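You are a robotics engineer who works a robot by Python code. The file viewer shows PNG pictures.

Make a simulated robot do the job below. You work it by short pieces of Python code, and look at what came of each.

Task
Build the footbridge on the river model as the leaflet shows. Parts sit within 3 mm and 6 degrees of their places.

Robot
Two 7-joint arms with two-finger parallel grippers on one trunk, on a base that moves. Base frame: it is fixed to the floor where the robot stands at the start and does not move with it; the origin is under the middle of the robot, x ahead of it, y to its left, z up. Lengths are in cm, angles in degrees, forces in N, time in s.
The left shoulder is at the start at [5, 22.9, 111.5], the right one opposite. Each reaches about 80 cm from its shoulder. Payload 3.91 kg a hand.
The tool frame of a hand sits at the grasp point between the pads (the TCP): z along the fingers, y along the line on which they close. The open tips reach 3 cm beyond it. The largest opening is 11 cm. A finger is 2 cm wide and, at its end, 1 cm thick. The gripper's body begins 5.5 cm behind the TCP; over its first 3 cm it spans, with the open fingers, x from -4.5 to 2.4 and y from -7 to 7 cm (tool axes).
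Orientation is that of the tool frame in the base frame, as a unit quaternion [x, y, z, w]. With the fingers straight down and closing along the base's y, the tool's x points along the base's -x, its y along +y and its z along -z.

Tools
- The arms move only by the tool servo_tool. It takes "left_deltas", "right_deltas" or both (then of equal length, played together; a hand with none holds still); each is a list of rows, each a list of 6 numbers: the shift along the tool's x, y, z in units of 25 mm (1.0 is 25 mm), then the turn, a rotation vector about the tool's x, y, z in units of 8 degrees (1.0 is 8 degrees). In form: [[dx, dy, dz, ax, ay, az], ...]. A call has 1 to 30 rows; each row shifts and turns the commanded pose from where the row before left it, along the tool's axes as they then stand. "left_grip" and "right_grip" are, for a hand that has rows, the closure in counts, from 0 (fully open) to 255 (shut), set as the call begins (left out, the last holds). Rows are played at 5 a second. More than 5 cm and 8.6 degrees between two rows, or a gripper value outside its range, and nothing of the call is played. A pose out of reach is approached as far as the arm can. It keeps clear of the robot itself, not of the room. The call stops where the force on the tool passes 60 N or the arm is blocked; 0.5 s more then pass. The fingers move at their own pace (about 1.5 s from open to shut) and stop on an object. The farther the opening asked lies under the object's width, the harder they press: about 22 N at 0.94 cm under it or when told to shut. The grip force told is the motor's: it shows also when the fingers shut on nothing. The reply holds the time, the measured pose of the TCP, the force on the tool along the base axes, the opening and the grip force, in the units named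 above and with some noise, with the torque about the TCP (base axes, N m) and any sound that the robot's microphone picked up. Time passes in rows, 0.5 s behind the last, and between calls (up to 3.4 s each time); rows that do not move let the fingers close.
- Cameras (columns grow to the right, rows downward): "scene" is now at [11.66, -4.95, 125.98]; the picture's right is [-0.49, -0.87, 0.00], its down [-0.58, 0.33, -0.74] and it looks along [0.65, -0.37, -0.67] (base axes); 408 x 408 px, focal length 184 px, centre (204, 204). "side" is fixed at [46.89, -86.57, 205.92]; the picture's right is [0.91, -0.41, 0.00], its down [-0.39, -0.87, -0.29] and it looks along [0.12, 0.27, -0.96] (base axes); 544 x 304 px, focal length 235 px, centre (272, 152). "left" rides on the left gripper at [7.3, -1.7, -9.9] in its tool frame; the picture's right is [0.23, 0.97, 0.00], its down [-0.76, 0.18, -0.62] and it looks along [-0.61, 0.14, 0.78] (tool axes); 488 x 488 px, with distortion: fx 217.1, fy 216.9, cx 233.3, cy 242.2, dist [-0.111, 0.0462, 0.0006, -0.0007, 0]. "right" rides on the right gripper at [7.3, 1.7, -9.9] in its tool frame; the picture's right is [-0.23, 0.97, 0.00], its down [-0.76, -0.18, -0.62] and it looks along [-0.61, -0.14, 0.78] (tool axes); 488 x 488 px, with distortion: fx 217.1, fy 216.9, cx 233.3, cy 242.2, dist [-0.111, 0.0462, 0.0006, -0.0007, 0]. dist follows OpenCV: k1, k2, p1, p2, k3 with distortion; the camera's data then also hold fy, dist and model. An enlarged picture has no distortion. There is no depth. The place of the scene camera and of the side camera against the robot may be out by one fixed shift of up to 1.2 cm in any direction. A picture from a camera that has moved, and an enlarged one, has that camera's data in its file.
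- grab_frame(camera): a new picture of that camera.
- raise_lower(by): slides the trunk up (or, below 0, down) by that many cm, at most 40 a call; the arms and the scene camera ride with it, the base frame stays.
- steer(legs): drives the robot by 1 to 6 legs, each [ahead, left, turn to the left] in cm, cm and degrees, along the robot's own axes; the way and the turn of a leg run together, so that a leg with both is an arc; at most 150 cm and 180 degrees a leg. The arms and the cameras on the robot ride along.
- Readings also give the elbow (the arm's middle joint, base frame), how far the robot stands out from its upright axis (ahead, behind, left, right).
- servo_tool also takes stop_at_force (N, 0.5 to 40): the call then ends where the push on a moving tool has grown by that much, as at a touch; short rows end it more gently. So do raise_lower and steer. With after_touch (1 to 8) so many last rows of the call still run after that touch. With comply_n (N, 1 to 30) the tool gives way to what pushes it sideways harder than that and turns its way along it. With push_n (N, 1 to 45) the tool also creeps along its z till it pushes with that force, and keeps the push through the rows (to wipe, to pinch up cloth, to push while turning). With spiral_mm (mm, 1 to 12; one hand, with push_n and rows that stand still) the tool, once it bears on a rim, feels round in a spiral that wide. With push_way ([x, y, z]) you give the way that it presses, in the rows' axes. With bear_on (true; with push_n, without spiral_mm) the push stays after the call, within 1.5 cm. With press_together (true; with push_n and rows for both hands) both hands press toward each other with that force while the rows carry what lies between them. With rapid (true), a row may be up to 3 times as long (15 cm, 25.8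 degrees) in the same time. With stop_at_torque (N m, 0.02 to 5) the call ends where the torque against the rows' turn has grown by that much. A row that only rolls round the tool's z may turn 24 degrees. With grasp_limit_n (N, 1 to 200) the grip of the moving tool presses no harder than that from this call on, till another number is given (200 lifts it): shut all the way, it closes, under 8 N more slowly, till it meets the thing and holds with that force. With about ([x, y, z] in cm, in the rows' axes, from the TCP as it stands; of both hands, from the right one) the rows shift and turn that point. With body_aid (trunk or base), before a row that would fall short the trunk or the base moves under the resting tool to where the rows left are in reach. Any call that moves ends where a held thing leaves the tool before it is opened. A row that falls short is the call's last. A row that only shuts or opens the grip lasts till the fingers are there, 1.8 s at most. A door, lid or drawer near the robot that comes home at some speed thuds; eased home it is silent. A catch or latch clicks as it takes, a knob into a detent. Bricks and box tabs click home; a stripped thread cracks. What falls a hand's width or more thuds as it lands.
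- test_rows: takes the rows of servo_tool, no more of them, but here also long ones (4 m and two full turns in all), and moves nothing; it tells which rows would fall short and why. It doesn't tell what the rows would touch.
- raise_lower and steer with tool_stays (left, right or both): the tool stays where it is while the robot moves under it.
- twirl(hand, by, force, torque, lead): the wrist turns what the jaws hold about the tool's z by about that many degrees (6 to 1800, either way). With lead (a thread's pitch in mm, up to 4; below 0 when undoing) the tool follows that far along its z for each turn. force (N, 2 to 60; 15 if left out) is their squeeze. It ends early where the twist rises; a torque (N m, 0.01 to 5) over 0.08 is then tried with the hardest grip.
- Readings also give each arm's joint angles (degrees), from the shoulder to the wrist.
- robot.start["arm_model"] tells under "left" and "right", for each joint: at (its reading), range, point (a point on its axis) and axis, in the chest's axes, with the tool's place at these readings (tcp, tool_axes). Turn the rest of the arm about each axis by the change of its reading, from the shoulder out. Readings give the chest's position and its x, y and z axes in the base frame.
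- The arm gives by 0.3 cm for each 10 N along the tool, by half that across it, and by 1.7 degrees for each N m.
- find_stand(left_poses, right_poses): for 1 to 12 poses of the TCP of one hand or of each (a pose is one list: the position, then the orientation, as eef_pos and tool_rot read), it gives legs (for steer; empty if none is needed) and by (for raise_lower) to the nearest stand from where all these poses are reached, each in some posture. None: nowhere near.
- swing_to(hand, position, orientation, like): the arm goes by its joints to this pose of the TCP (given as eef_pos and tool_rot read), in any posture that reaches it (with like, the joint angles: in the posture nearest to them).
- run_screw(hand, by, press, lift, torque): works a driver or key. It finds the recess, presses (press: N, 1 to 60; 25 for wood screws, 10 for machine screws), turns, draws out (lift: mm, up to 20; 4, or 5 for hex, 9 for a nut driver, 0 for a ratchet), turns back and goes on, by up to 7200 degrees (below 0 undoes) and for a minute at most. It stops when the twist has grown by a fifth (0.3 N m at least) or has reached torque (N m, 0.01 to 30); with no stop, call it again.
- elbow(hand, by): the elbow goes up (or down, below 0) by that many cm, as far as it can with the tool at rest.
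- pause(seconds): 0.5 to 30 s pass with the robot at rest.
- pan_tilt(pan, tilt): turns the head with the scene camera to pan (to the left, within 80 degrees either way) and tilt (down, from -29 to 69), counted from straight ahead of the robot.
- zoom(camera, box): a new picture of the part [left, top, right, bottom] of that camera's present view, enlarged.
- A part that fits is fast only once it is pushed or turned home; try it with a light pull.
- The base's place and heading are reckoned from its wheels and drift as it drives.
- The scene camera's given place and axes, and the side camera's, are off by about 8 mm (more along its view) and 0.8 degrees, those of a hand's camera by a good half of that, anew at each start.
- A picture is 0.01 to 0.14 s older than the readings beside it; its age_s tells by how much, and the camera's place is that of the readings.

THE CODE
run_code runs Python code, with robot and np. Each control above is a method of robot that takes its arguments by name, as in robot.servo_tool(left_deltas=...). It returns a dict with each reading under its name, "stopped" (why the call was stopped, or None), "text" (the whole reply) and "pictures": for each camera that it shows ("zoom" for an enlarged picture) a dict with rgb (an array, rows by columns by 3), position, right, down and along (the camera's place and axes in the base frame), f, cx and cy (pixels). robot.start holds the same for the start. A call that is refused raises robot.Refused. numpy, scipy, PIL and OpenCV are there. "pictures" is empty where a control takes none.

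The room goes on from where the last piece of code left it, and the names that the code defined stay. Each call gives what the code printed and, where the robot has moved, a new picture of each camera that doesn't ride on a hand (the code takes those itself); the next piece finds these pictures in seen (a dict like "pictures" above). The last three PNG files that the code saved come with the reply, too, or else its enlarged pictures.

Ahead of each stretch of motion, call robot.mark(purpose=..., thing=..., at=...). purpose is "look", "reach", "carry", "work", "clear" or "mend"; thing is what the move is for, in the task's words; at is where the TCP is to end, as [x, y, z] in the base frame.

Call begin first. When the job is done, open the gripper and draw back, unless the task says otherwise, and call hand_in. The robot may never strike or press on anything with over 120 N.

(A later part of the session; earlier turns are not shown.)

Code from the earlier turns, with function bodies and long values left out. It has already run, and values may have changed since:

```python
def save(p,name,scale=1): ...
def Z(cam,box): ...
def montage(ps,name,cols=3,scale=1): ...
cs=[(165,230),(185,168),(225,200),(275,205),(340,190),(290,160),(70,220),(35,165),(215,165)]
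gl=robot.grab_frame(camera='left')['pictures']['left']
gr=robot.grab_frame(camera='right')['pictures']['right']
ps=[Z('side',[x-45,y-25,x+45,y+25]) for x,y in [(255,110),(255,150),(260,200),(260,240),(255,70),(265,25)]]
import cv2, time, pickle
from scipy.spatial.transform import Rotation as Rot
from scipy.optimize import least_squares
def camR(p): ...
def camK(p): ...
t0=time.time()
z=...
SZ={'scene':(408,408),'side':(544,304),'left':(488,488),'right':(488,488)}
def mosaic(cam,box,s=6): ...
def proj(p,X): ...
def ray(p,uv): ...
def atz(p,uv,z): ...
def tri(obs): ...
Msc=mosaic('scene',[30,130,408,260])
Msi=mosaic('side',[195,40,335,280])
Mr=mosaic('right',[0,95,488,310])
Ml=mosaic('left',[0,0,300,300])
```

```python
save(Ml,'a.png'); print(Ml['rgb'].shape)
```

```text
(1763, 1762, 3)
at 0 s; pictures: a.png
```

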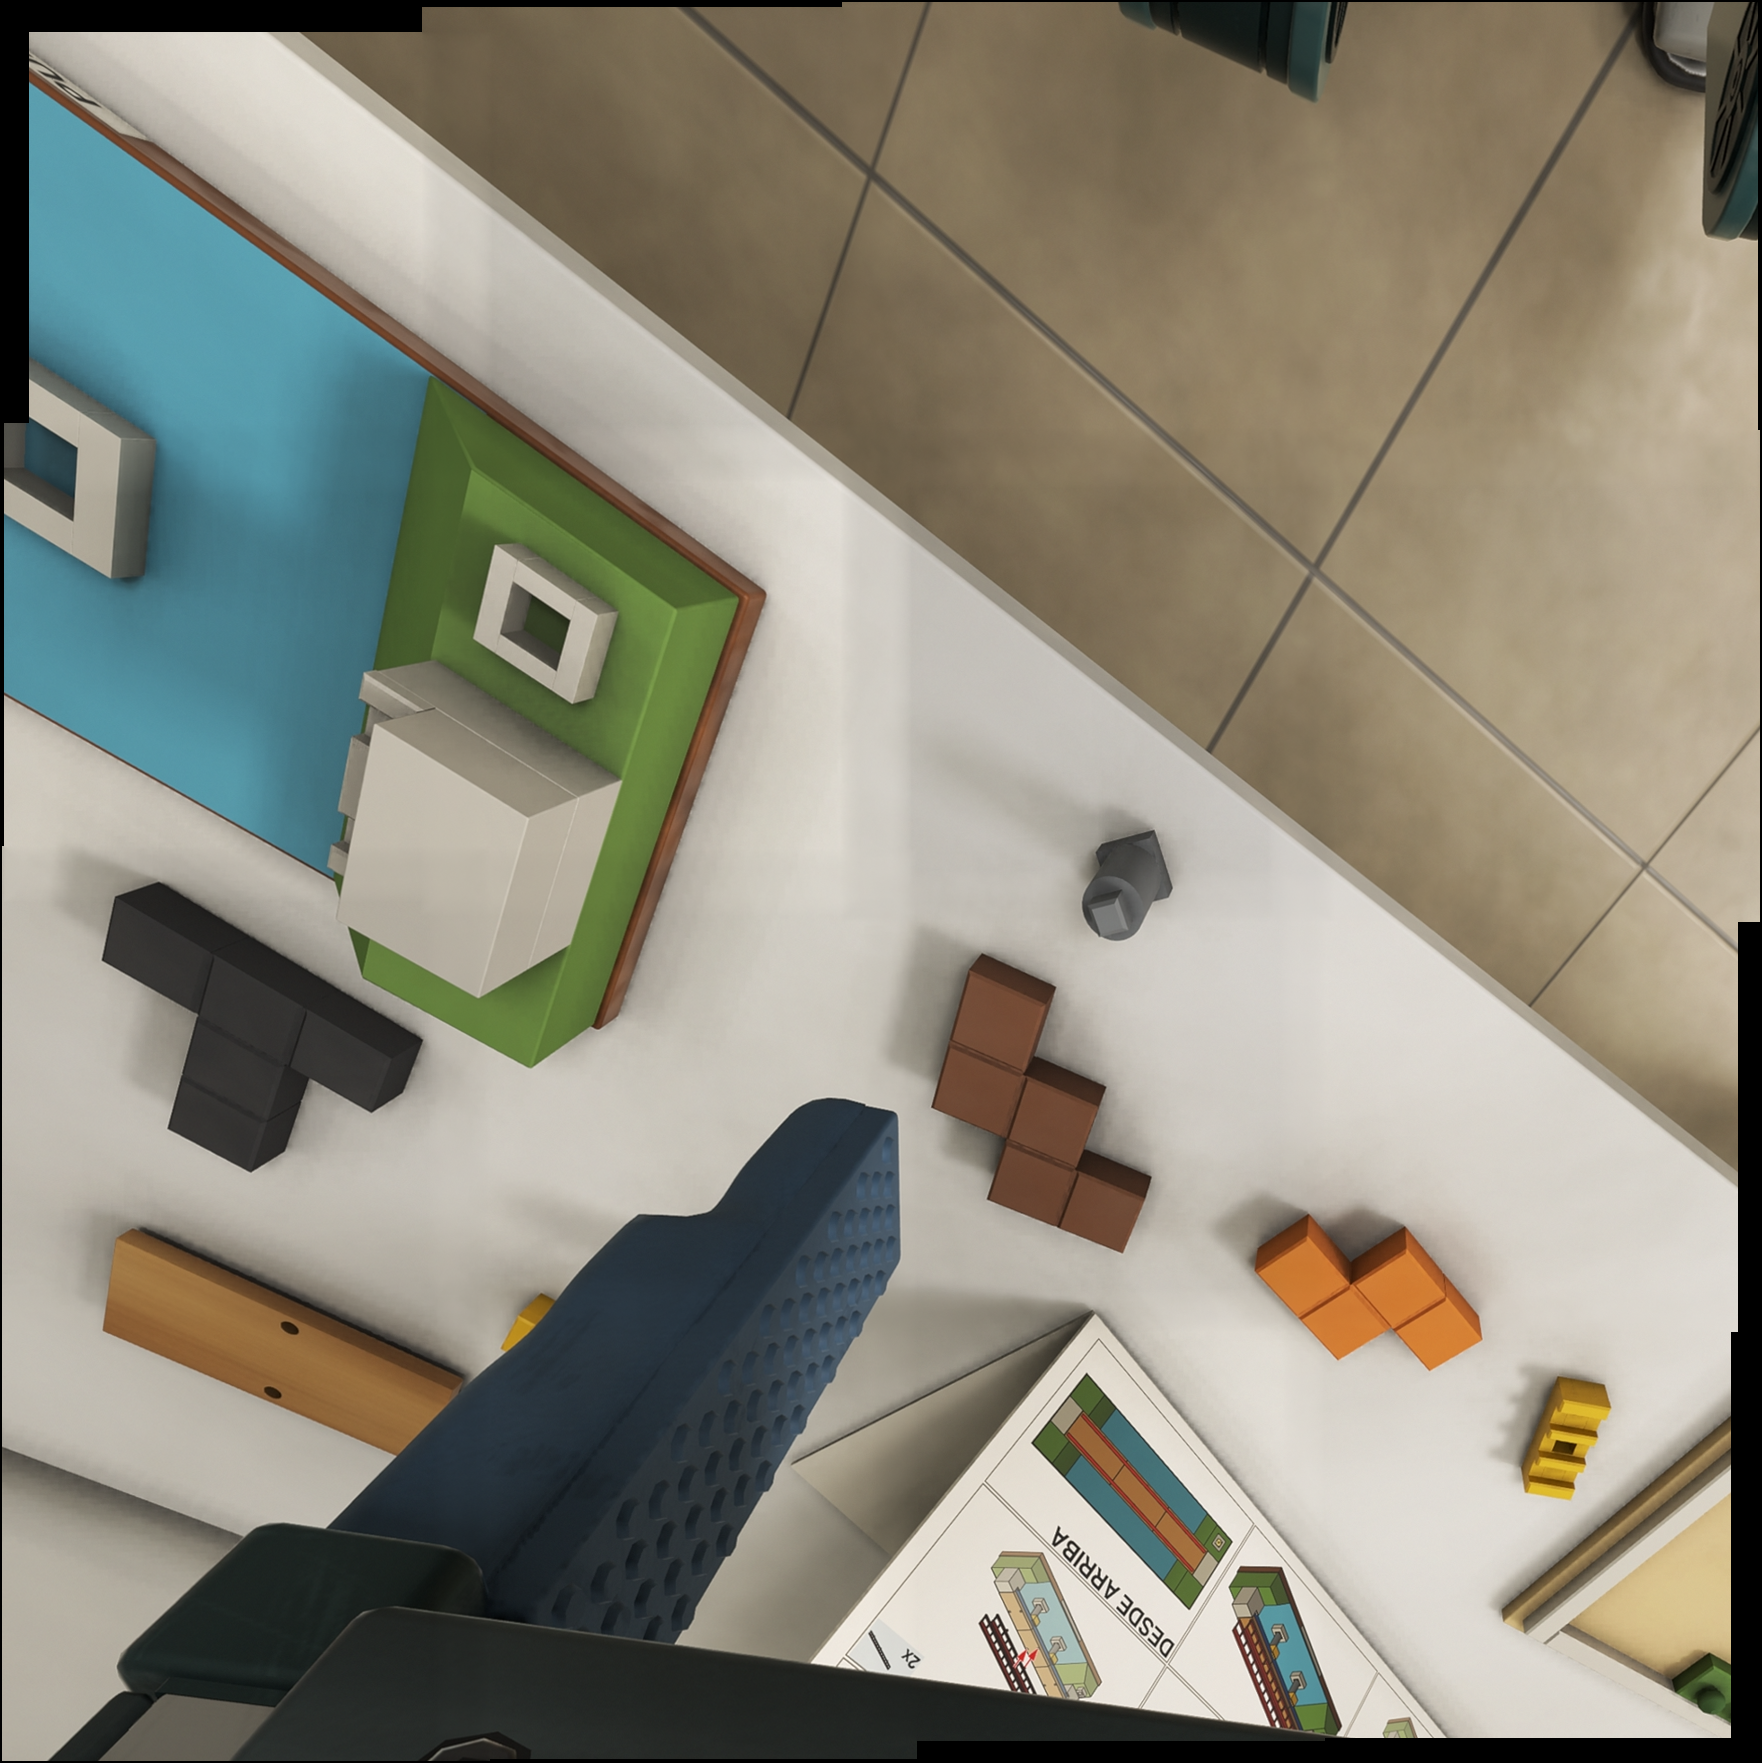

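View /workdir/runs/start0/a.png

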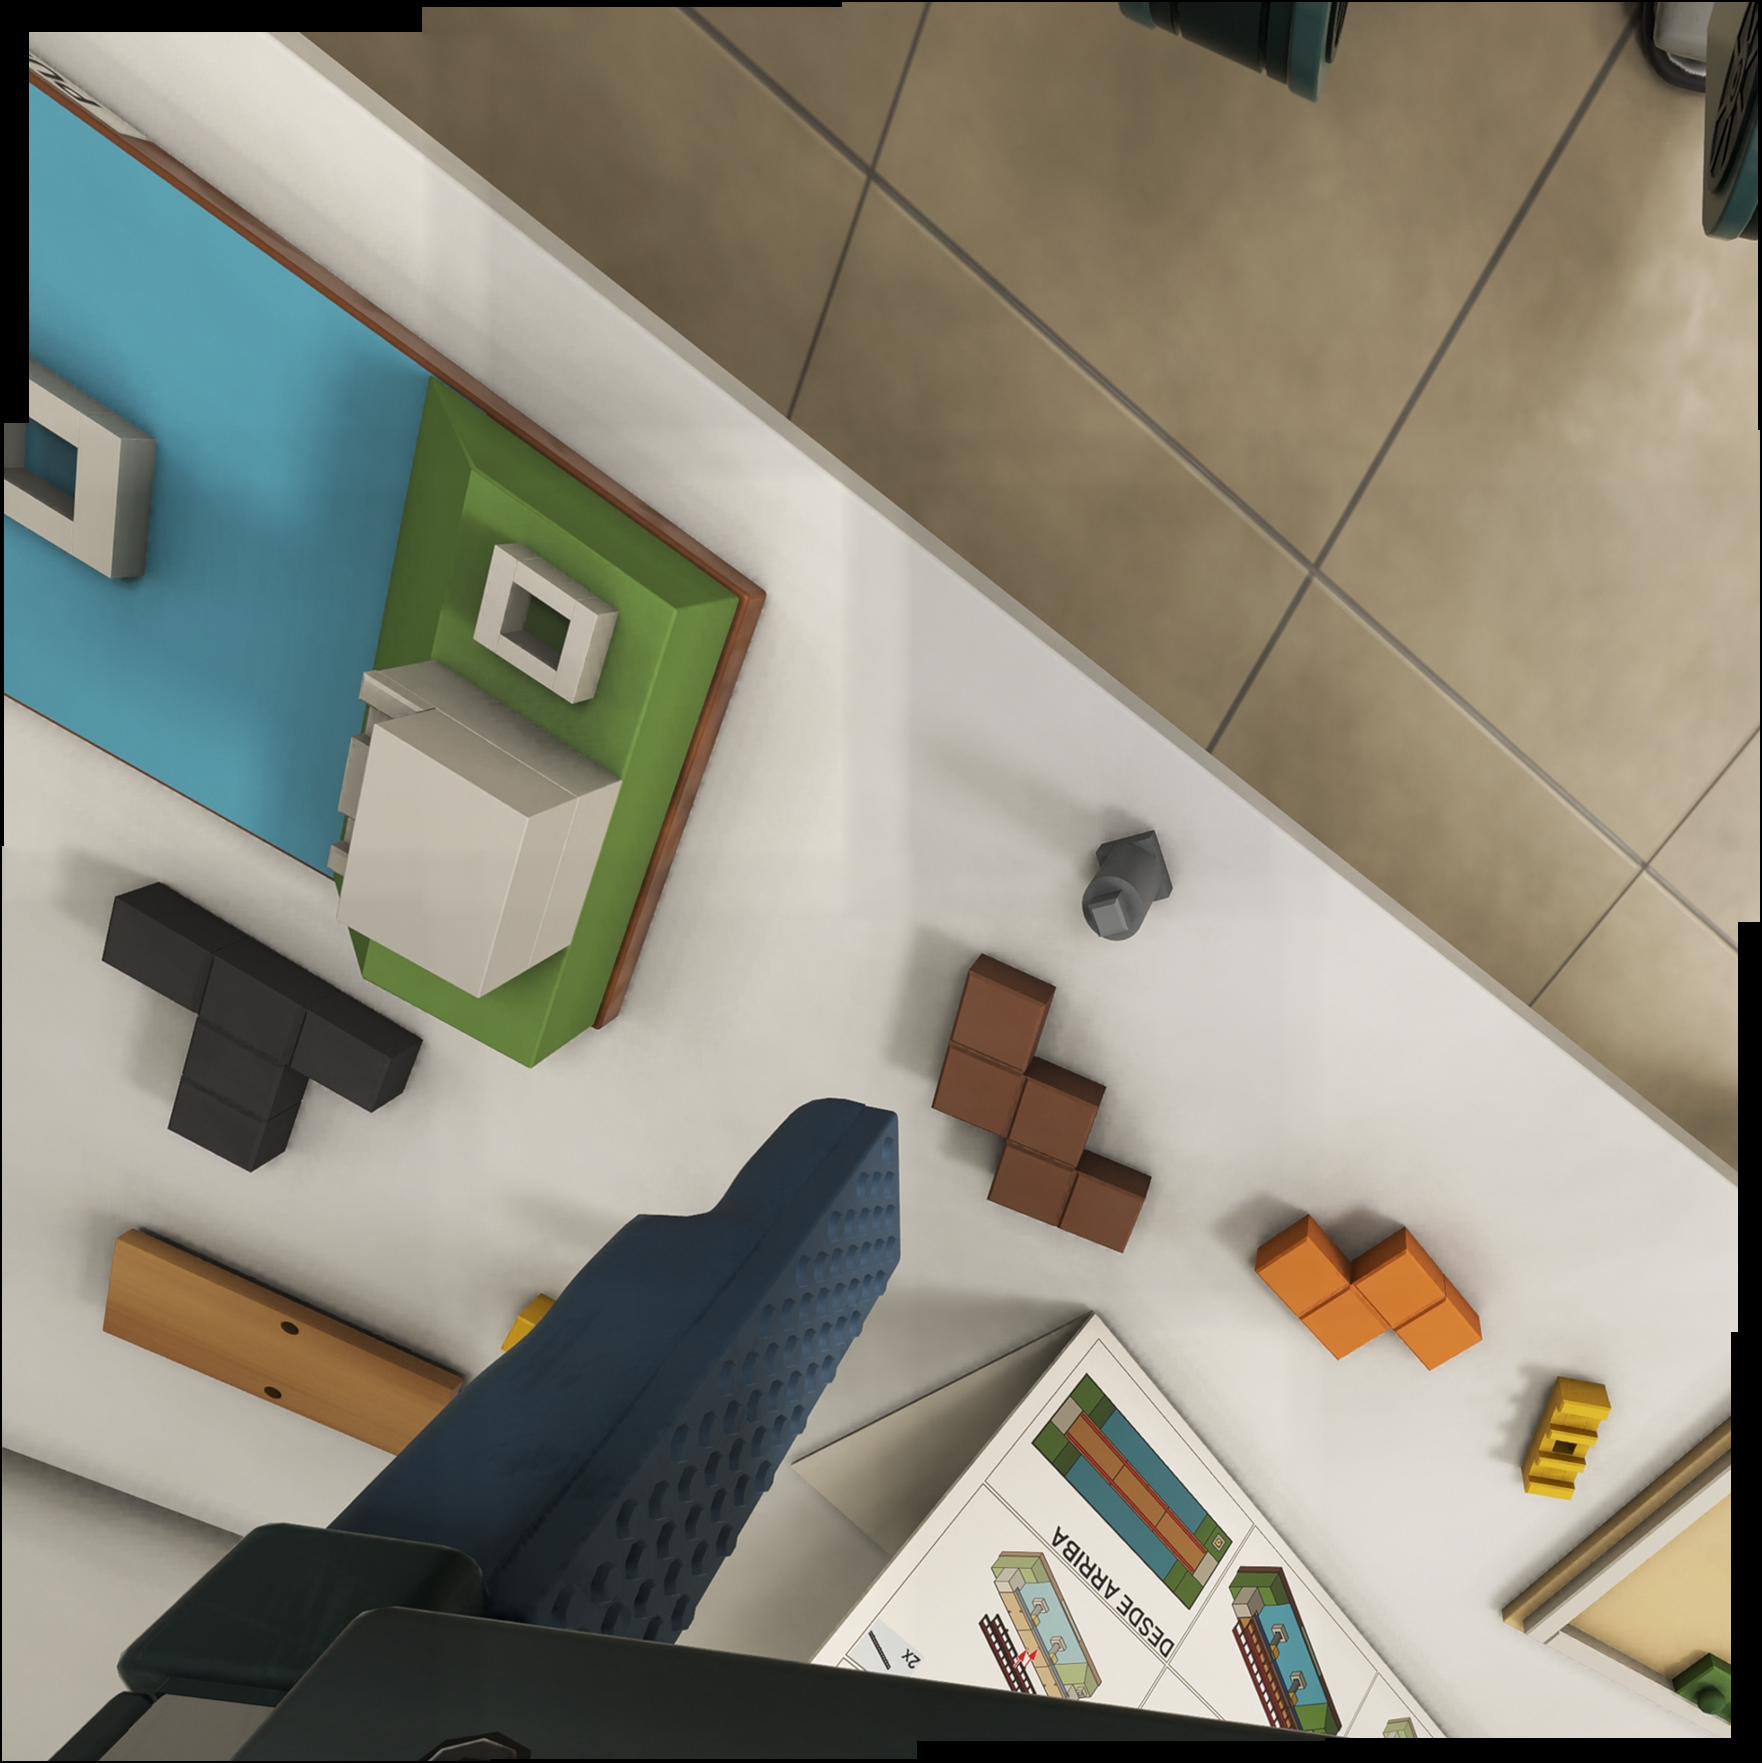

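```python
kr=2874/2576
P={ # sc, si, r, l
'aL_NL':[(1060,401),(177,443),(1685,666),(528,818)],'aL_NR':[(1136,398),(176,479),(1587,649),(375,724)],'aL_FL':[(1047,324),(244,443),(1618,797),(479,997)],'aL_FR':[(1119,321),(243,479),(1527,781),(337,920)],
'aR_NL':[(1926,342),(145,938),(349,437),None],'aR_NR':[(1997,337),(142,984),(216,416),None],'aR_FL':[(1853,274),(220,938),(401,607),None],'aR_FR':[(1919,271),(218,984),(285,589),None],
's1_FL':[(1309,437),(239,629),(1247,605),(111,577)],'s1_FR':[(1382,433),(238,670),(1154,589),None],'s1_NL':[(1323,490),(196,629),(1264,519),(121,438)],'s1_NR':[(1401,485),(194,670),(1167,502),None],
's2_FL':[(1546,421),(232,777),(913,548),None],'s2_FR':[(1613,417),(231,822),(813,531),None],'s2_NL':[(1576,473),(187,777),(912,454),None],'s2_NR':[(1647,468),(185,822),(807,436),None],
'ls_FL':[(1090,484),(165,475),(1640,565),(573,703)],'ls_FR':[(1144,481),(164,501),(1573,553),(473,639)],'ls_NL':[(1095,524),(138,475),(1668,500),(601,614)],'ls_NR':[(1152,521),(137,501),(1599,488),(496,546)],
'w_NL':[(1243,602),(135,572),(1453,383),(430,376)],'w_NR':[(1813,555),(113,892),(629,217),None],'w_FR':[(1652,360),(299,892),(688,625),None],'w_FL':[(1182,391),(310,572),(1347,727),None],
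'b_NL':[(1069,558),(132,468),(1703,466),(677,609)],'b_FL':[(1037,345),(308,468),(1538,812),(531,1068)],'b_NR':[(2014,485),(93,991),(275,189),None],'b_FR':[None,(293,991),(421,642),None],
'hA_N':[(1102,204),(549.5,556.5),None,(289.5,1327.5)],'hA_F':[(1096,174),(598,557.5),None,(272.5,1392.5)],'hB_N':[(1527,299),(383.5,837.5),None,None],'hB_F':[(1497,262),(435,835),None,None],'hC_N':[None,(290,1133.5),(190,540),None],'hC_F':[None,(340.5,1155),(187,621),None],
'o1':[(358,555),(238,163),(2320,724),(1482,1339)],'o2':[(391,517),(263,170),(2261,767),(1429,1370)],
'p1':[(771,576),(139,332),(2058,540),(1107,918)],'p2':[(911,255),(410,396),None,None],'Lamp':[(867,78),(577.5,346),None,None],
'Tfar':[(1830,77),(795,1388),(137,1055),None],
}
for k in P:
    if P[k][2] is not None: P[k][2]=(P[k][2][0]*kr,P[k][2][1]*kr)
cams0=[Msc,Msi,Mr,Ml]
def adj(p,d):
    R=camR(p)@Rot.from_rotvec(np.radians(d[3:6])).as_matrix().T
    q=dict(p); q.update(position=p['position']+d[:3],right=R[0],down=R[1],along=R[2]); return q
names=list(P)
X0=np.array([tri([(c,uv) for c,uv in zip(cams0,P[n]) if uv is not None])[0] for n in names])
def res(x):
    cs=[adj(c,x[6*i:6*i+6]) for i,c in enumerate(cams0)]; X=x[24:].reshape(-1,3); r=[]
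    for i,c in enumerate(cs):
        idx=[j for j,n in enumerate(names) if P[n][i] is not None]
        r+=list((proj(c,X[idx])-np.array([P[names[j]][i] for j in idx])).ravel())
        sp,sa=(1.0,.8) if i<2 else (.35,.4)
        r+=list(x[6*i:6*i+3]/sp)+list(x[6*i+3:6*i+6]/sa)
    for g in 'aslwbhop':
        z=X[[j for j,n in enumerate(names) if n[0]==g],2]; r+=list((z-z.mean())/.03)
    return np.array(r)
s=least_squares(res,np.r_[np.zeros(24),X0.ravel()],loss='soft_l1')
np.set_printoptions(precision=2,suppress=True,linewidth=160)
print(s.x[:24].reshape(4,6),np.std(s.fun))
XW=dict(zip(names,s.x[24:].reshape(-1,3)))
C0=[adj(c,s.x[6*i:6*i+6]) for i,c in enumerate(cams0)]
vv=XW['b_NL']+XW['b_FL']-XW['b_NR']-XW['b_FR']; yaw0=np.degrees(np.arctan2(vv[1],vv[0]))-90
O0=np.mean([XW[n] for n in names if n[0]=='s'],0); O0[2]=0; print(yaw0,O0)
def Rz(a): return Rot.from_euler('z',a,degrees=True).as_matrix()
for n in names: print(n,XW[n],Rz(yaw0).T@(XW[n]-O0))
```

```text
[[ 0.26  0.44 -0.96  0.49  0.52  0.06]
 [-0.31 -0.   -0.46  0.16 -0.21  0.24]
 [-0.01 -0.2   0.37  0.11  0.06  0.13]
 [ 0.01  0.13 -0.13  0.5   0.12 -0.15]] 0.8282236844019755
-23.713272741026273 [ 39.55 -47.8    0.  ]
aL_NL [ 46.41 -24.79  90.98] [-2.98 23.82 90.98]
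aL_NR [ 44.91 -28.16  90.98] [-2.99 20.13 90.98]
aL_FL [ 51.91 -27.17  91.  ] [ 3.02 23.85 91.  ]
aL_FR [ 50.42 -30.57  90.99] [ 3.02 20.15 90.99]
aR_NL [ 28.7  -64.95  90.98] [ -3.04 -20.07  90.98]
aR_NR [ 27.23 -68.38  91.  ] [ -3.  -23.8  91. ]
aR_FL [ 34.16 -67.47  90.99] [  2.97 -20.18  90.99]
aR_FR [ 32.67 -70.8   90.99] [  2.95 -23.83  90.99]
s1_FL [ 45.01 -40.34  82.61] [ 2.    9.03 82.61]
s1_FR [ 43.41 -44.02  82.6 ] [ 2.01  5.01 82.6 ]
s1_NL [ 41.35 -38.76  82.59] [-1.99  9.   82.59]
s1_NR [ 39.76 -42.43  82.59] [-1.97  5.   82.59]
s2_FL [ 39.38 -53.17  82.6 ] [ 2.   -4.99 82.6 ]
s2_FR [ 37.76 -56.87  82.59] [ 2.01 -9.02 82.59]
s2_NL [ 35.66 -51.56  82.59] [-2.05 -5.01 82.59]
s2_NR [ 34.08 -55.25  82.59] [-2.01 -9.02 82.59]
ls_FL [ 44.31 -25.23  86.95] [-4.72 22.57 86.95]
ls_FR [ 43.28 -27.65  86.94] [-4.7  19.95 86.94]
ls_NL [ 41.93 -24.17  86.91] [-7.32 22.59 86.91]
ls_NR [ 40.92 -26.62  86.91] [-7.26 19.94 86.91]
w_NL [ 38.06 -30.63  81.44] [-8.27 15.12 81.44]
w_NR [ 25.84 -58.28  81.46] [ -8.34 -15.11  81.46]
w_FR [ 41.02 -64.92  81.46] [  8.23 -15.09  81.46]
w_FL [ 53.13 -37.27  81.46] [ 8.19 15.1  81.46]
b_NL [ 41.54 -22.63  85.67] [-8.3  23.84 85.67]
b_FL [ 56.78 -29.31  85.67] [ 8.34 23.85 85.67]
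b_NR [ 22.38 -66.32  85.66] [ -8.28 -23.87  85.66]
b_FR [ 37.56 -73.02  85.65] [  8.32 -23.9   85.65]
hA_N [ 74.57 -44.95  81.33] [30.92 16.69 81.33]
hA_F [ 78.76 -46.91  81.33] [35.54 16.58 81.33]
hB_N [ 49.69 -63.39  81.33] [ 15.55 -10.19  81.33]
hB_F [ 53.97 -65.04  81.33] [20.14 -9.98 81.33]
hC_N [ 32.69 -83.38  81.33] [  8.03 -35.34  81.33]
hC_F [ 35.93 -86.68  81.34] [ 12.32 -37.06  81.34]
o1 [63.18  7.8  81.66] [-0.73 60.41 81.66]
o2 [65.36  5.95 81.67] [ 2.01 59.59 81.67]
p1 [47.03 -9.9  86.36] [-8.39 37.7  86.36]
p2 [ 68.18 -26.52  86.34] [17.65 30.99 86.34]
Lamp [ 83.43 -30.48  91.13] [33.21 33.5  91.13]
Tfar [  62.67 -118.08   79.63] [ 49.43 -55.06  79.63]
at 0 s; pictures: none, as the robot has not moved
```

```python
def W(m): return np.asarray(m,float)@Rz(yaw0).T+O0
def Mo(w): return (np.asarray(w,float)-O0)@Rz(yaw0)
def look(p,X,half,n=400,up=(0,0,1),hw=1):
    X=np.asarray(X,float); a=X-p['position']; D=np.linalg.norm(a); a/=D
    r=np.cross(a,up); r/=np.linalg.norm(r); d=np.cross(a,r); w=int(n*hw)
    q=dict(position=p['position'],right=r,down=d,along=a,f=n/2*D/half,cx=w/2,cy=n/2)
    Kq=camK(q);Kq[:2,2]-=.5;Kp=camK(p);Kp[:2,2]-=.5
    H=Kq@camR(q)@camR(p).T@np.linalg.inv(Kp)
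    q['rgb']=cv2.warpPerspective(p['rgb'],H,(w,n),flags=cv2.INTER_CUBIC); return q
def gam(q,g=.65):
    q=dict(q); q['rgb']=(255*(q['rgb']/255.)**g).astype('uint8'); return q
TZ=79.65
pts={'pier1':[-8.39,37.7,83],'pier2':[17.65,31,83]}
for n,uv in dict(cap1=(266,104),cap2=(489,451)).items(): pts[n]=Mo(atz(C0[1],uv,81.3))
print(pts)
ps=[gam(look(c,W(pts['pier1']),4.5)) for c in C0]+[gam(look(c,W(pts['cap1']),4.5)) for c in C0]+[gam(look(c,W(pts[n]),4.5)) for n in ('pier2','cap2') for c in C0[:2]]
montage(ps,'a.png',4)
ps=[gam(look(c,W([33.2,33.5,85.5]),7,600)) for c in C0[:2]]+[gam(look(c,W([0,-19,89]),4.5,600),.8) for c in (C0[0],C0[2])]
montage(ps,'b.png',2)
ps=[gam(look(c,W([28,-19,82]),7,500,hw=3.2)) for c in (C0[0],C0[2])]
montage(ps,'c.png',1)
```

```text
{'pier1': [-8.39, 37.7, 83], 'pier2': [17.65, 31, 83], 'cap1': array([ 1.98, 68.05, 81.3 ]), 'cap2': array([25.25, 27.7 , 81.3 ])}
at 0 s; pictures: a.png, b.png, c.png
```

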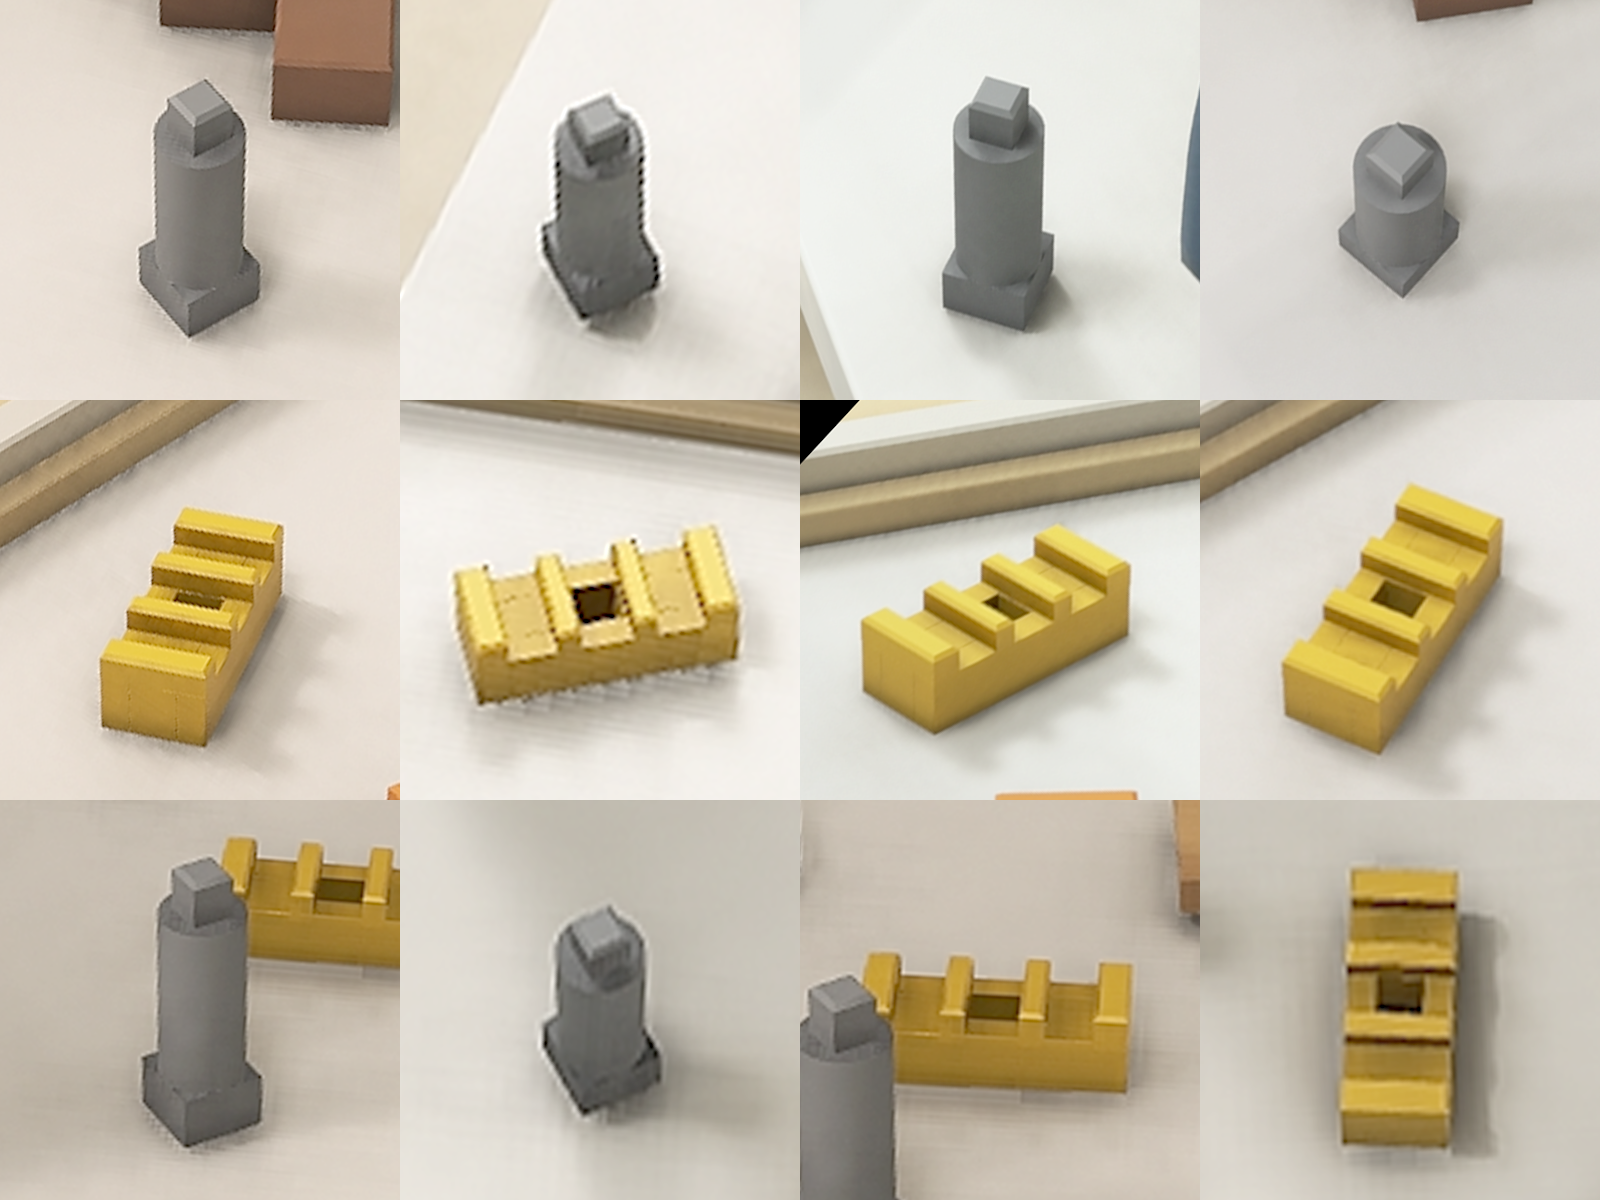

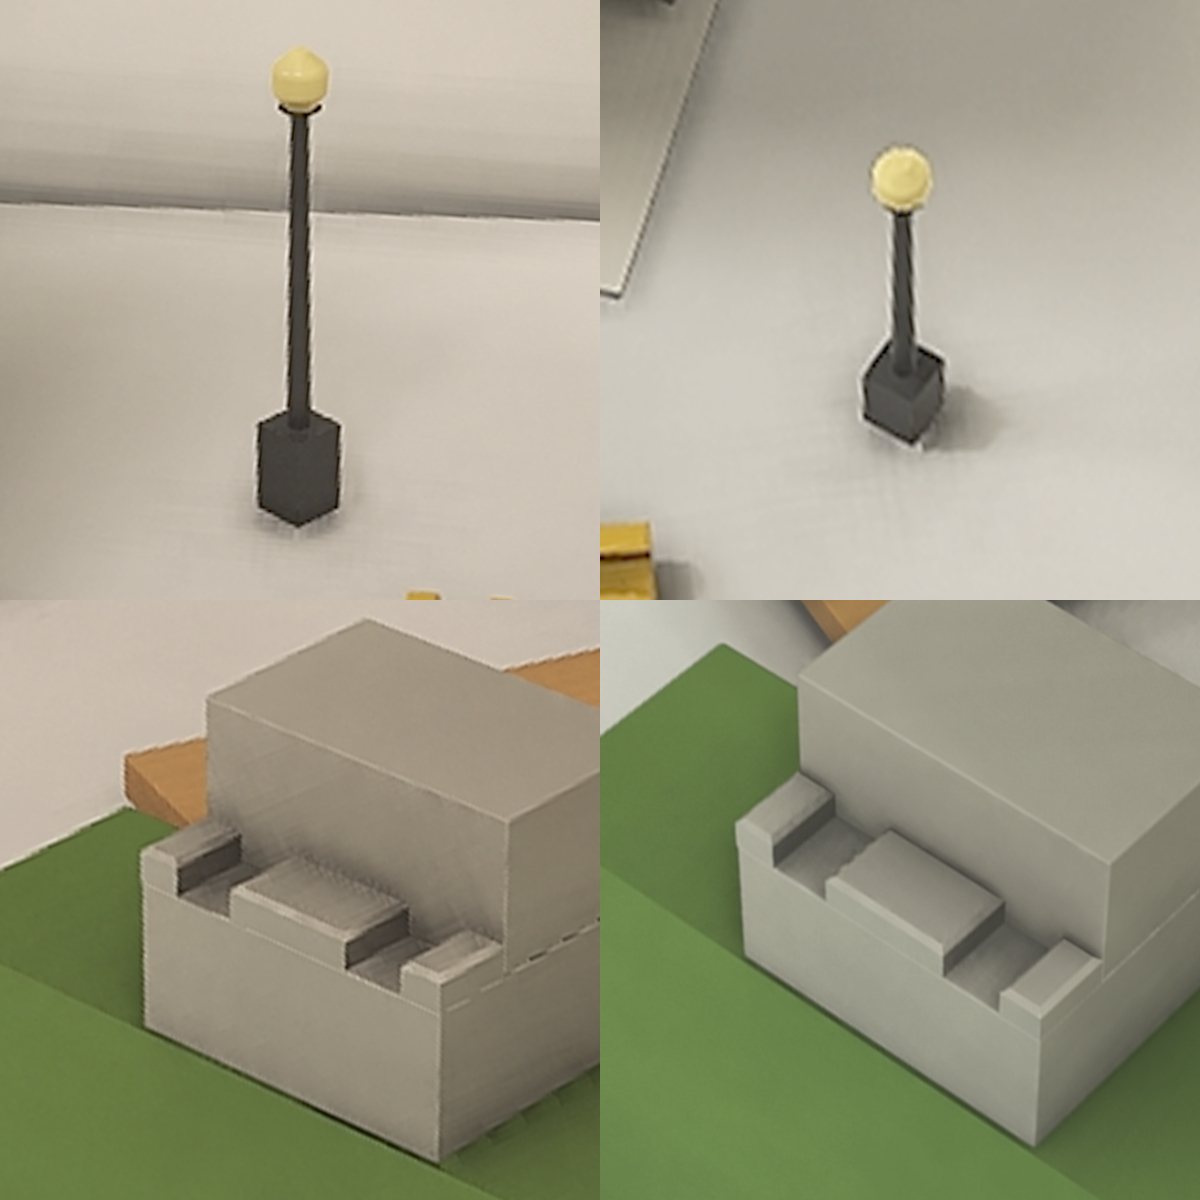

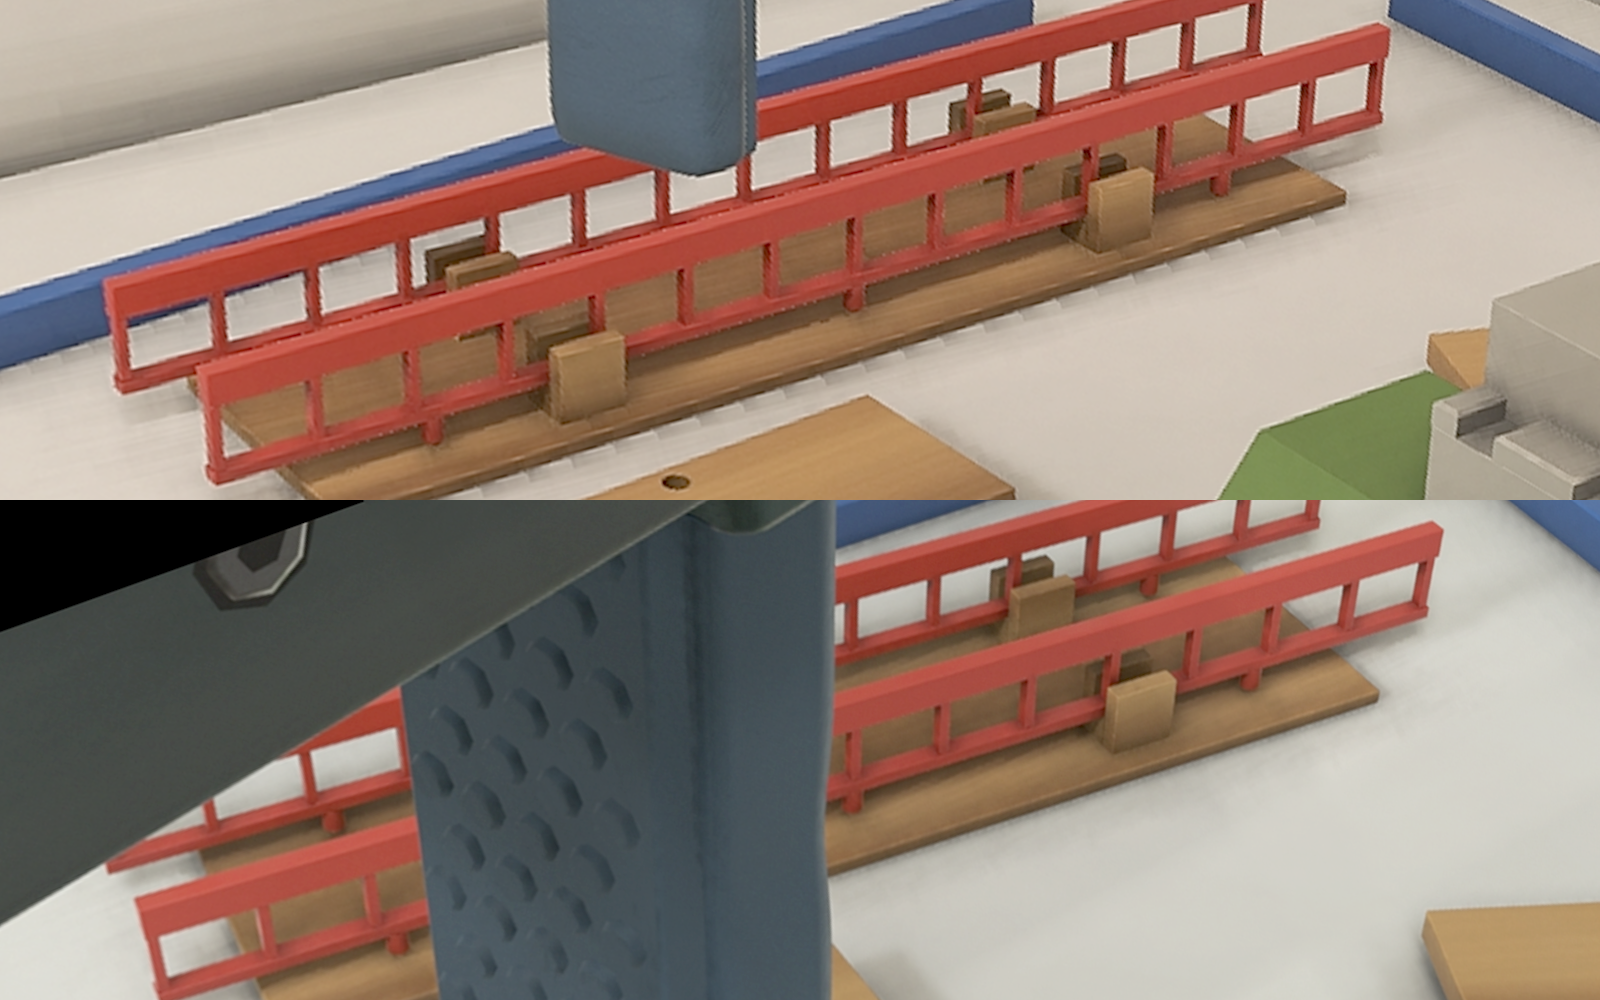

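```python
Mrob=mosaic('side',[10,0,240,290],4); save(Mrob,'a.png')
Mfl=mosaic('scene',[0,230,408,408],3); save(Mfl,'b.png')
Mr2=mosaic('right',[0,0,488,200],3); save(Mr2,'c.png')
def toolR(yawM,tilt=0):
    # yawM: turn about z in the model frame; 0 = closing along model Y, camera toward -X (robot side)
    return Rz(yaw0+yawM)@np.diag([-1.,1,-1])@Rot.from_euler('y',tilt,degrees=True).as_matrix()
def pose(m,yawM): return list(W(m))+list(Rot.from_matrix(toolR(yawM)).as_quat())
for n,(a,b,z) in dict(beam1=((631,695),(683,1154),81.3),beam2=((127,1283),(618,1303),81.3),railN=((509,723),(514,1190),85),railF=((572,723),(583,1190),85)).items():
    A,B=Mo(atz(C0[1],a,z)),Mo(atz(C0[1],b,z)); print(n,A,B,(A+B)/2,np.linalg.norm(A-B),np.degrees(np.arctan2(*(A-B)[1::-1])))
print('edge',Mo(atz(C0[1],(33,1388),TZ)),Mo(atz(C0[1],(138,30),TZ)),'robot',Mo([0,0,0]))
print(robot.find_stand(right_poses=[pose([39.5,-18,83],90)])['text'])
print(robot.find_stand(right_poses=[pose([39.5,-18,83],90),pose([15,-48,83],0),pose([0,0,93],90),pose([33,16,83],90)])['text'])
```

```text
beam1 [38.15  2.99 81.3 ] [ 41.   -37.01  81.3 ] [ 39.57 -17.01  81.3 ] 40.0935015673123 94.07597762144316
beam2 [ -4.86 -46.88  81.3 ] [ 35.15 -48.45  81.3 ] [ 15.14 -47.66  81.3 ] 40.04681256946347 177.74524816399597
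railN [26.73 -0.65 85.  ] [ 26.66 -39.6   85.  ] [ 26.7  -20.13  85.  ] 38.94425958823475 89.90604715973235
railF [32.33 -0.66 85.  ] [ 32.23 -39.61  85.  ] [ 32.28 -20.13  85.  ] 38.94841988089542 89.8586344165698
edge [-12.3  -54.89  79.65] [-12.64  79.04  79.65] robot [-55.44  27.86   0.  ]
legs: [[7.5, -45.0, 0.0], [0.0, 0.0, 60.0]]
by: -20.0
legs: [[7.5, -37.5, 0.0], [0.0, 0.0, 30.0]]
by: -20.0
at 0 s; pictures: scene, side, a.png, b.png, c.png
```

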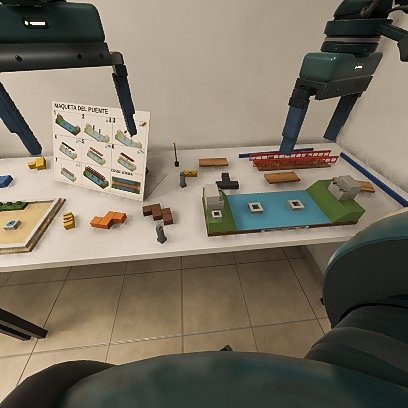

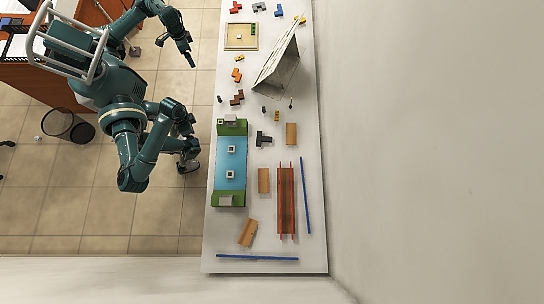

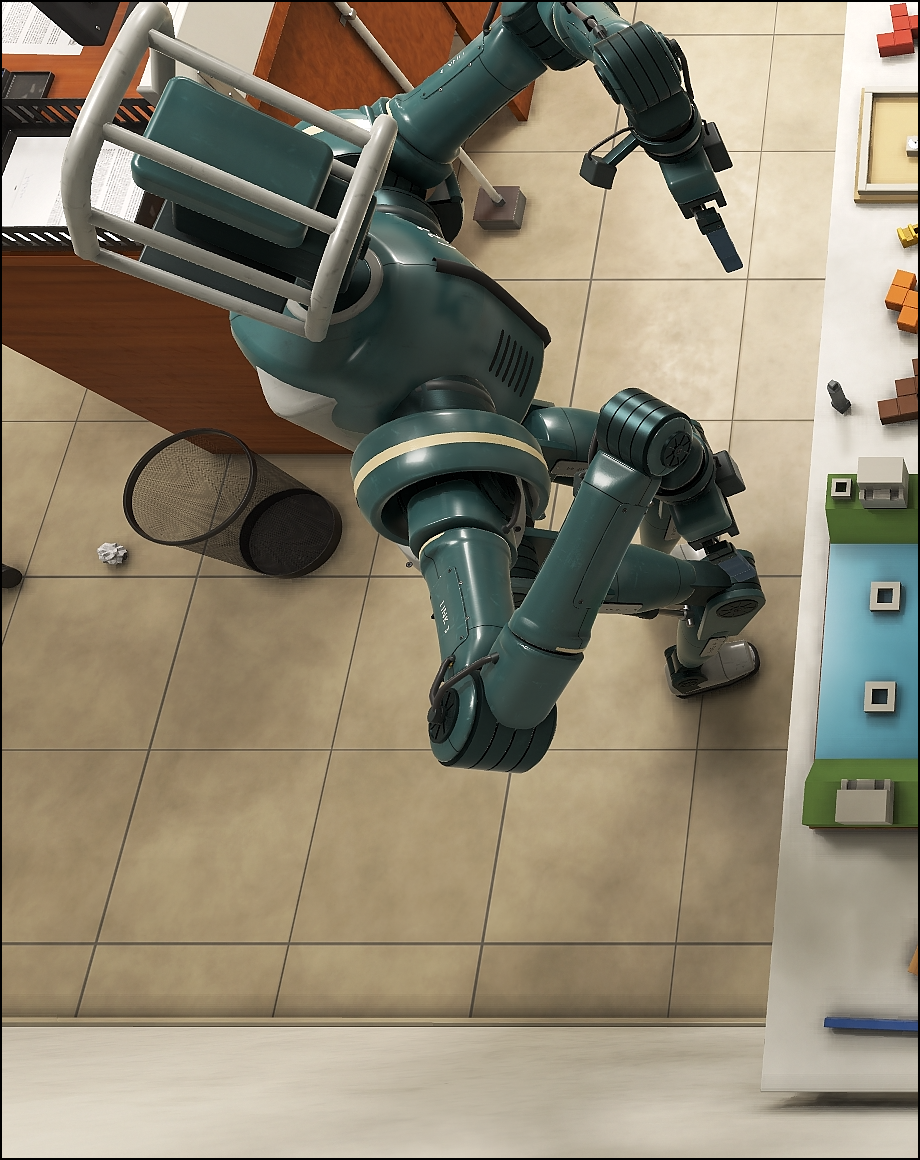

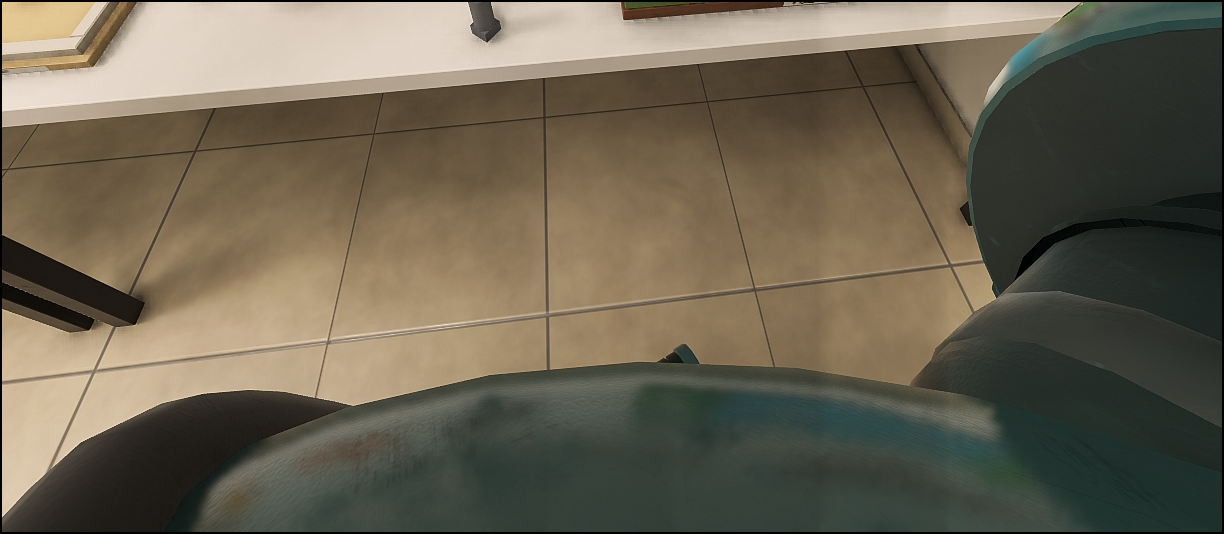

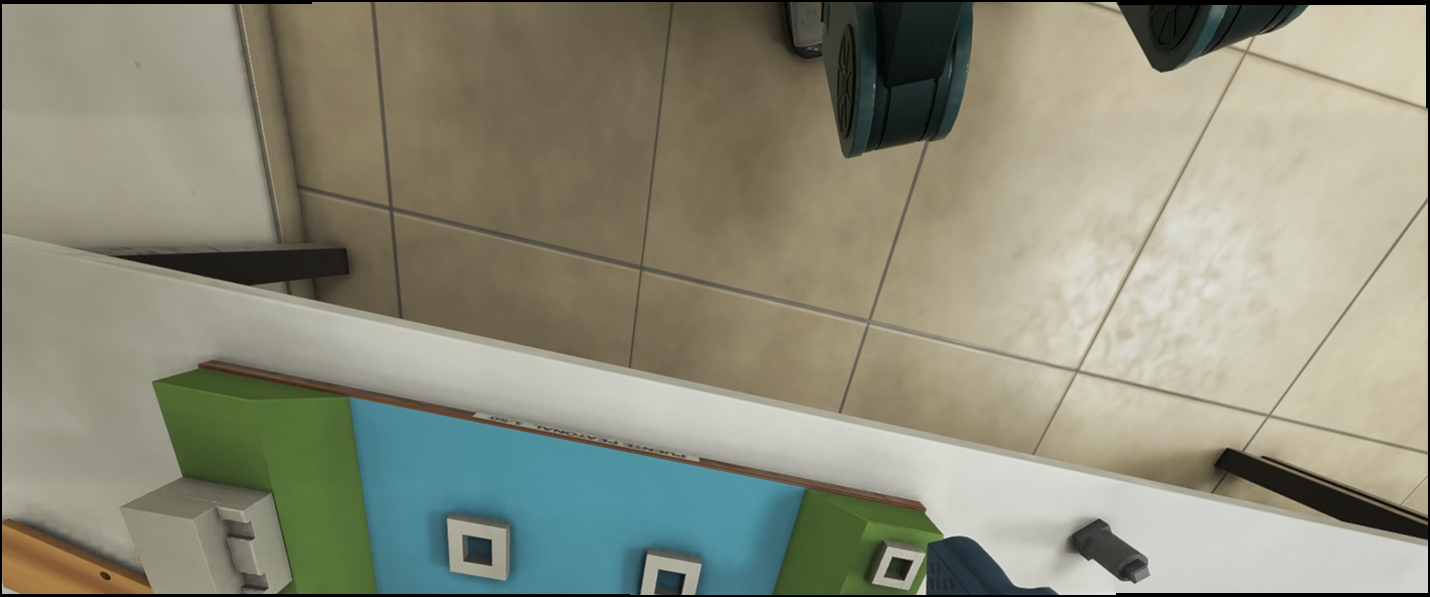

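```python
Mrob_a=adj(Mrob,s.x[6:12]); ba0=s.x[:24].reshape(4,6).copy()
print('wall',Mo(atz(Mrob_a,(600,1018),0)),Mo(atz(Mrob_a,(100,1018),0)))
Mr2a=adj(Mr2,ba0[2]); print('wall',Mo(atz(Mr2a,(298,187),0)),'leg',Mo(atz(Mr2a,(347,250),0)),Mo(atz(Mr2a,(1225,450),0)))
print('bin',Mo(atz(Mrob_a,(290,530),0)))
for uv in [(550,342),(437,262),(528,408),(545,405),(760,590),(232,320)]:
    print(uv,[atz(Mrob_a,uv,z).round(0) for z in (40,60,70,80,90,100,110,120)])
AM=robot.start['arm_model']
def fk(hand,q,allp=False):
    m=AM[hand]; R=np.eye(3); t=np.zeros(3); P_=[]
    for i in range(7):
        p=np.array(m['point'][i]); a=np.array(m['axis'][i]); a=a/np.linalg.norm(a)
        P_.append(R@p+t)
        Ri=Rot.from_rotvec(a*np.radians(q[i]-m['at'][i])).as_matrix()
        t=R@(p-Ri@p)+t; R=R@Ri
    out=(R@np.array(m['tcp'])+t, R@np.array(m['tool_axes']).T)
    return out+(np.array(P_),) if allp else out
def standM(r):
    if r.get('legs') is None: return None
    p=np.zeros(3);h=0
    for a,l,t in r['legs']:
        p+=Rz(h)@np.array([a,l,0]);h+=t
    return Mo(p).round(1),round(h-yaw0,1),r['by']
for X in (24,27,30,33,36,39):
    r=robot.find_stand(left_poses=[pose([X,25,95],0)],right_poses=[pose([X,-20,95],0)]); print(X,standM(r))
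```

```text
wall [-67.7  -55.53   0.  ] [-168.11  -55.34    0.  ]
wall [-15.   -55.89   0.  ] leg [ -8.31 -49.63   0.  ] [ -8.   114.41  -0.  ]
bin [-154.81   50.01    0.  ]
(550, 342) [array([-2., 52., 40.]), array([ 4., 35., 60.]), array([ 7., 27., 70.]), array([10., 18., 80.]), array([13., 10., 90.]), array([ 16.,   2., 100.]), array([ 19.,  -7., 110.]), array([ 22., -15., 120.])]
(437, 262) [array([-18.,  80.,  40.]), array([-10.,  60.,  60.]), array([-6., 50., 70.]), array([-2., 39., 80.]), array([ 1., 29., 90.]), array([  5.,  19., 100.]), array([  9.,   9., 110.]), array([ 13.,  -1., 120.])]
(528, 408) [array([-9., 39., 40.]), array([-3., 24., 60.]), array([ 1., 16., 70.]), array([ 4.,  9., 80.]), array([ 7.,  1., 90.]), array([ 11.,  -7., 100.]), array([ 14., -14., 110.]), array([ 18., -22., 120.])]
(545, 405) [array([-6., 38., 40.]), array([ 0., 23., 60.]), array([ 3., 16., 70.]), array([ 7.,  8., 80.]), array([10.,  0., 90.]), array([ 13.,  -7., 100.]), array([ 16., -15., 110.]), array([ 19., -22., 120.])]
(760, 590) [array([ 20., -15.,  40.]), array([ 23., -24.,  60.]), array([ 25., -28.,  70.]), array([ 27., -33.,  80.]), array([ 28., -37.,  90.]), array([ 30., -41., 100.]), array([ 31., -45., 110.]), array([ 33., -50., 120.])]
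(232, 320) [array([-59.,  83.,  40.]), array([-46.,  62.,  60.]), array([-40.,  52.,  70.]), array([-34.,  42.,  80.]), array([-27.,  31.,  90.]), array([-21.,  21., 100.]), array([-14.,  11., 110.]), array([ -8.,   1., 120.])]
24 (array([-26.6,  -0.4,   0. ]), np.float64(-6.3), 0.0)
27 (array([-26.6,  -0.4,   0. ]), np.float64(-6.3), 0.0)
30 (array([-26.6,  -0.4,   0. ]), np.float64(-6.3), 0.0)
33 (array([-26.6,  -0.4,   0. ]), np.float64(-6.3), 0.0)
36 None
39 None
at 0 s; pictures: scene, side
```

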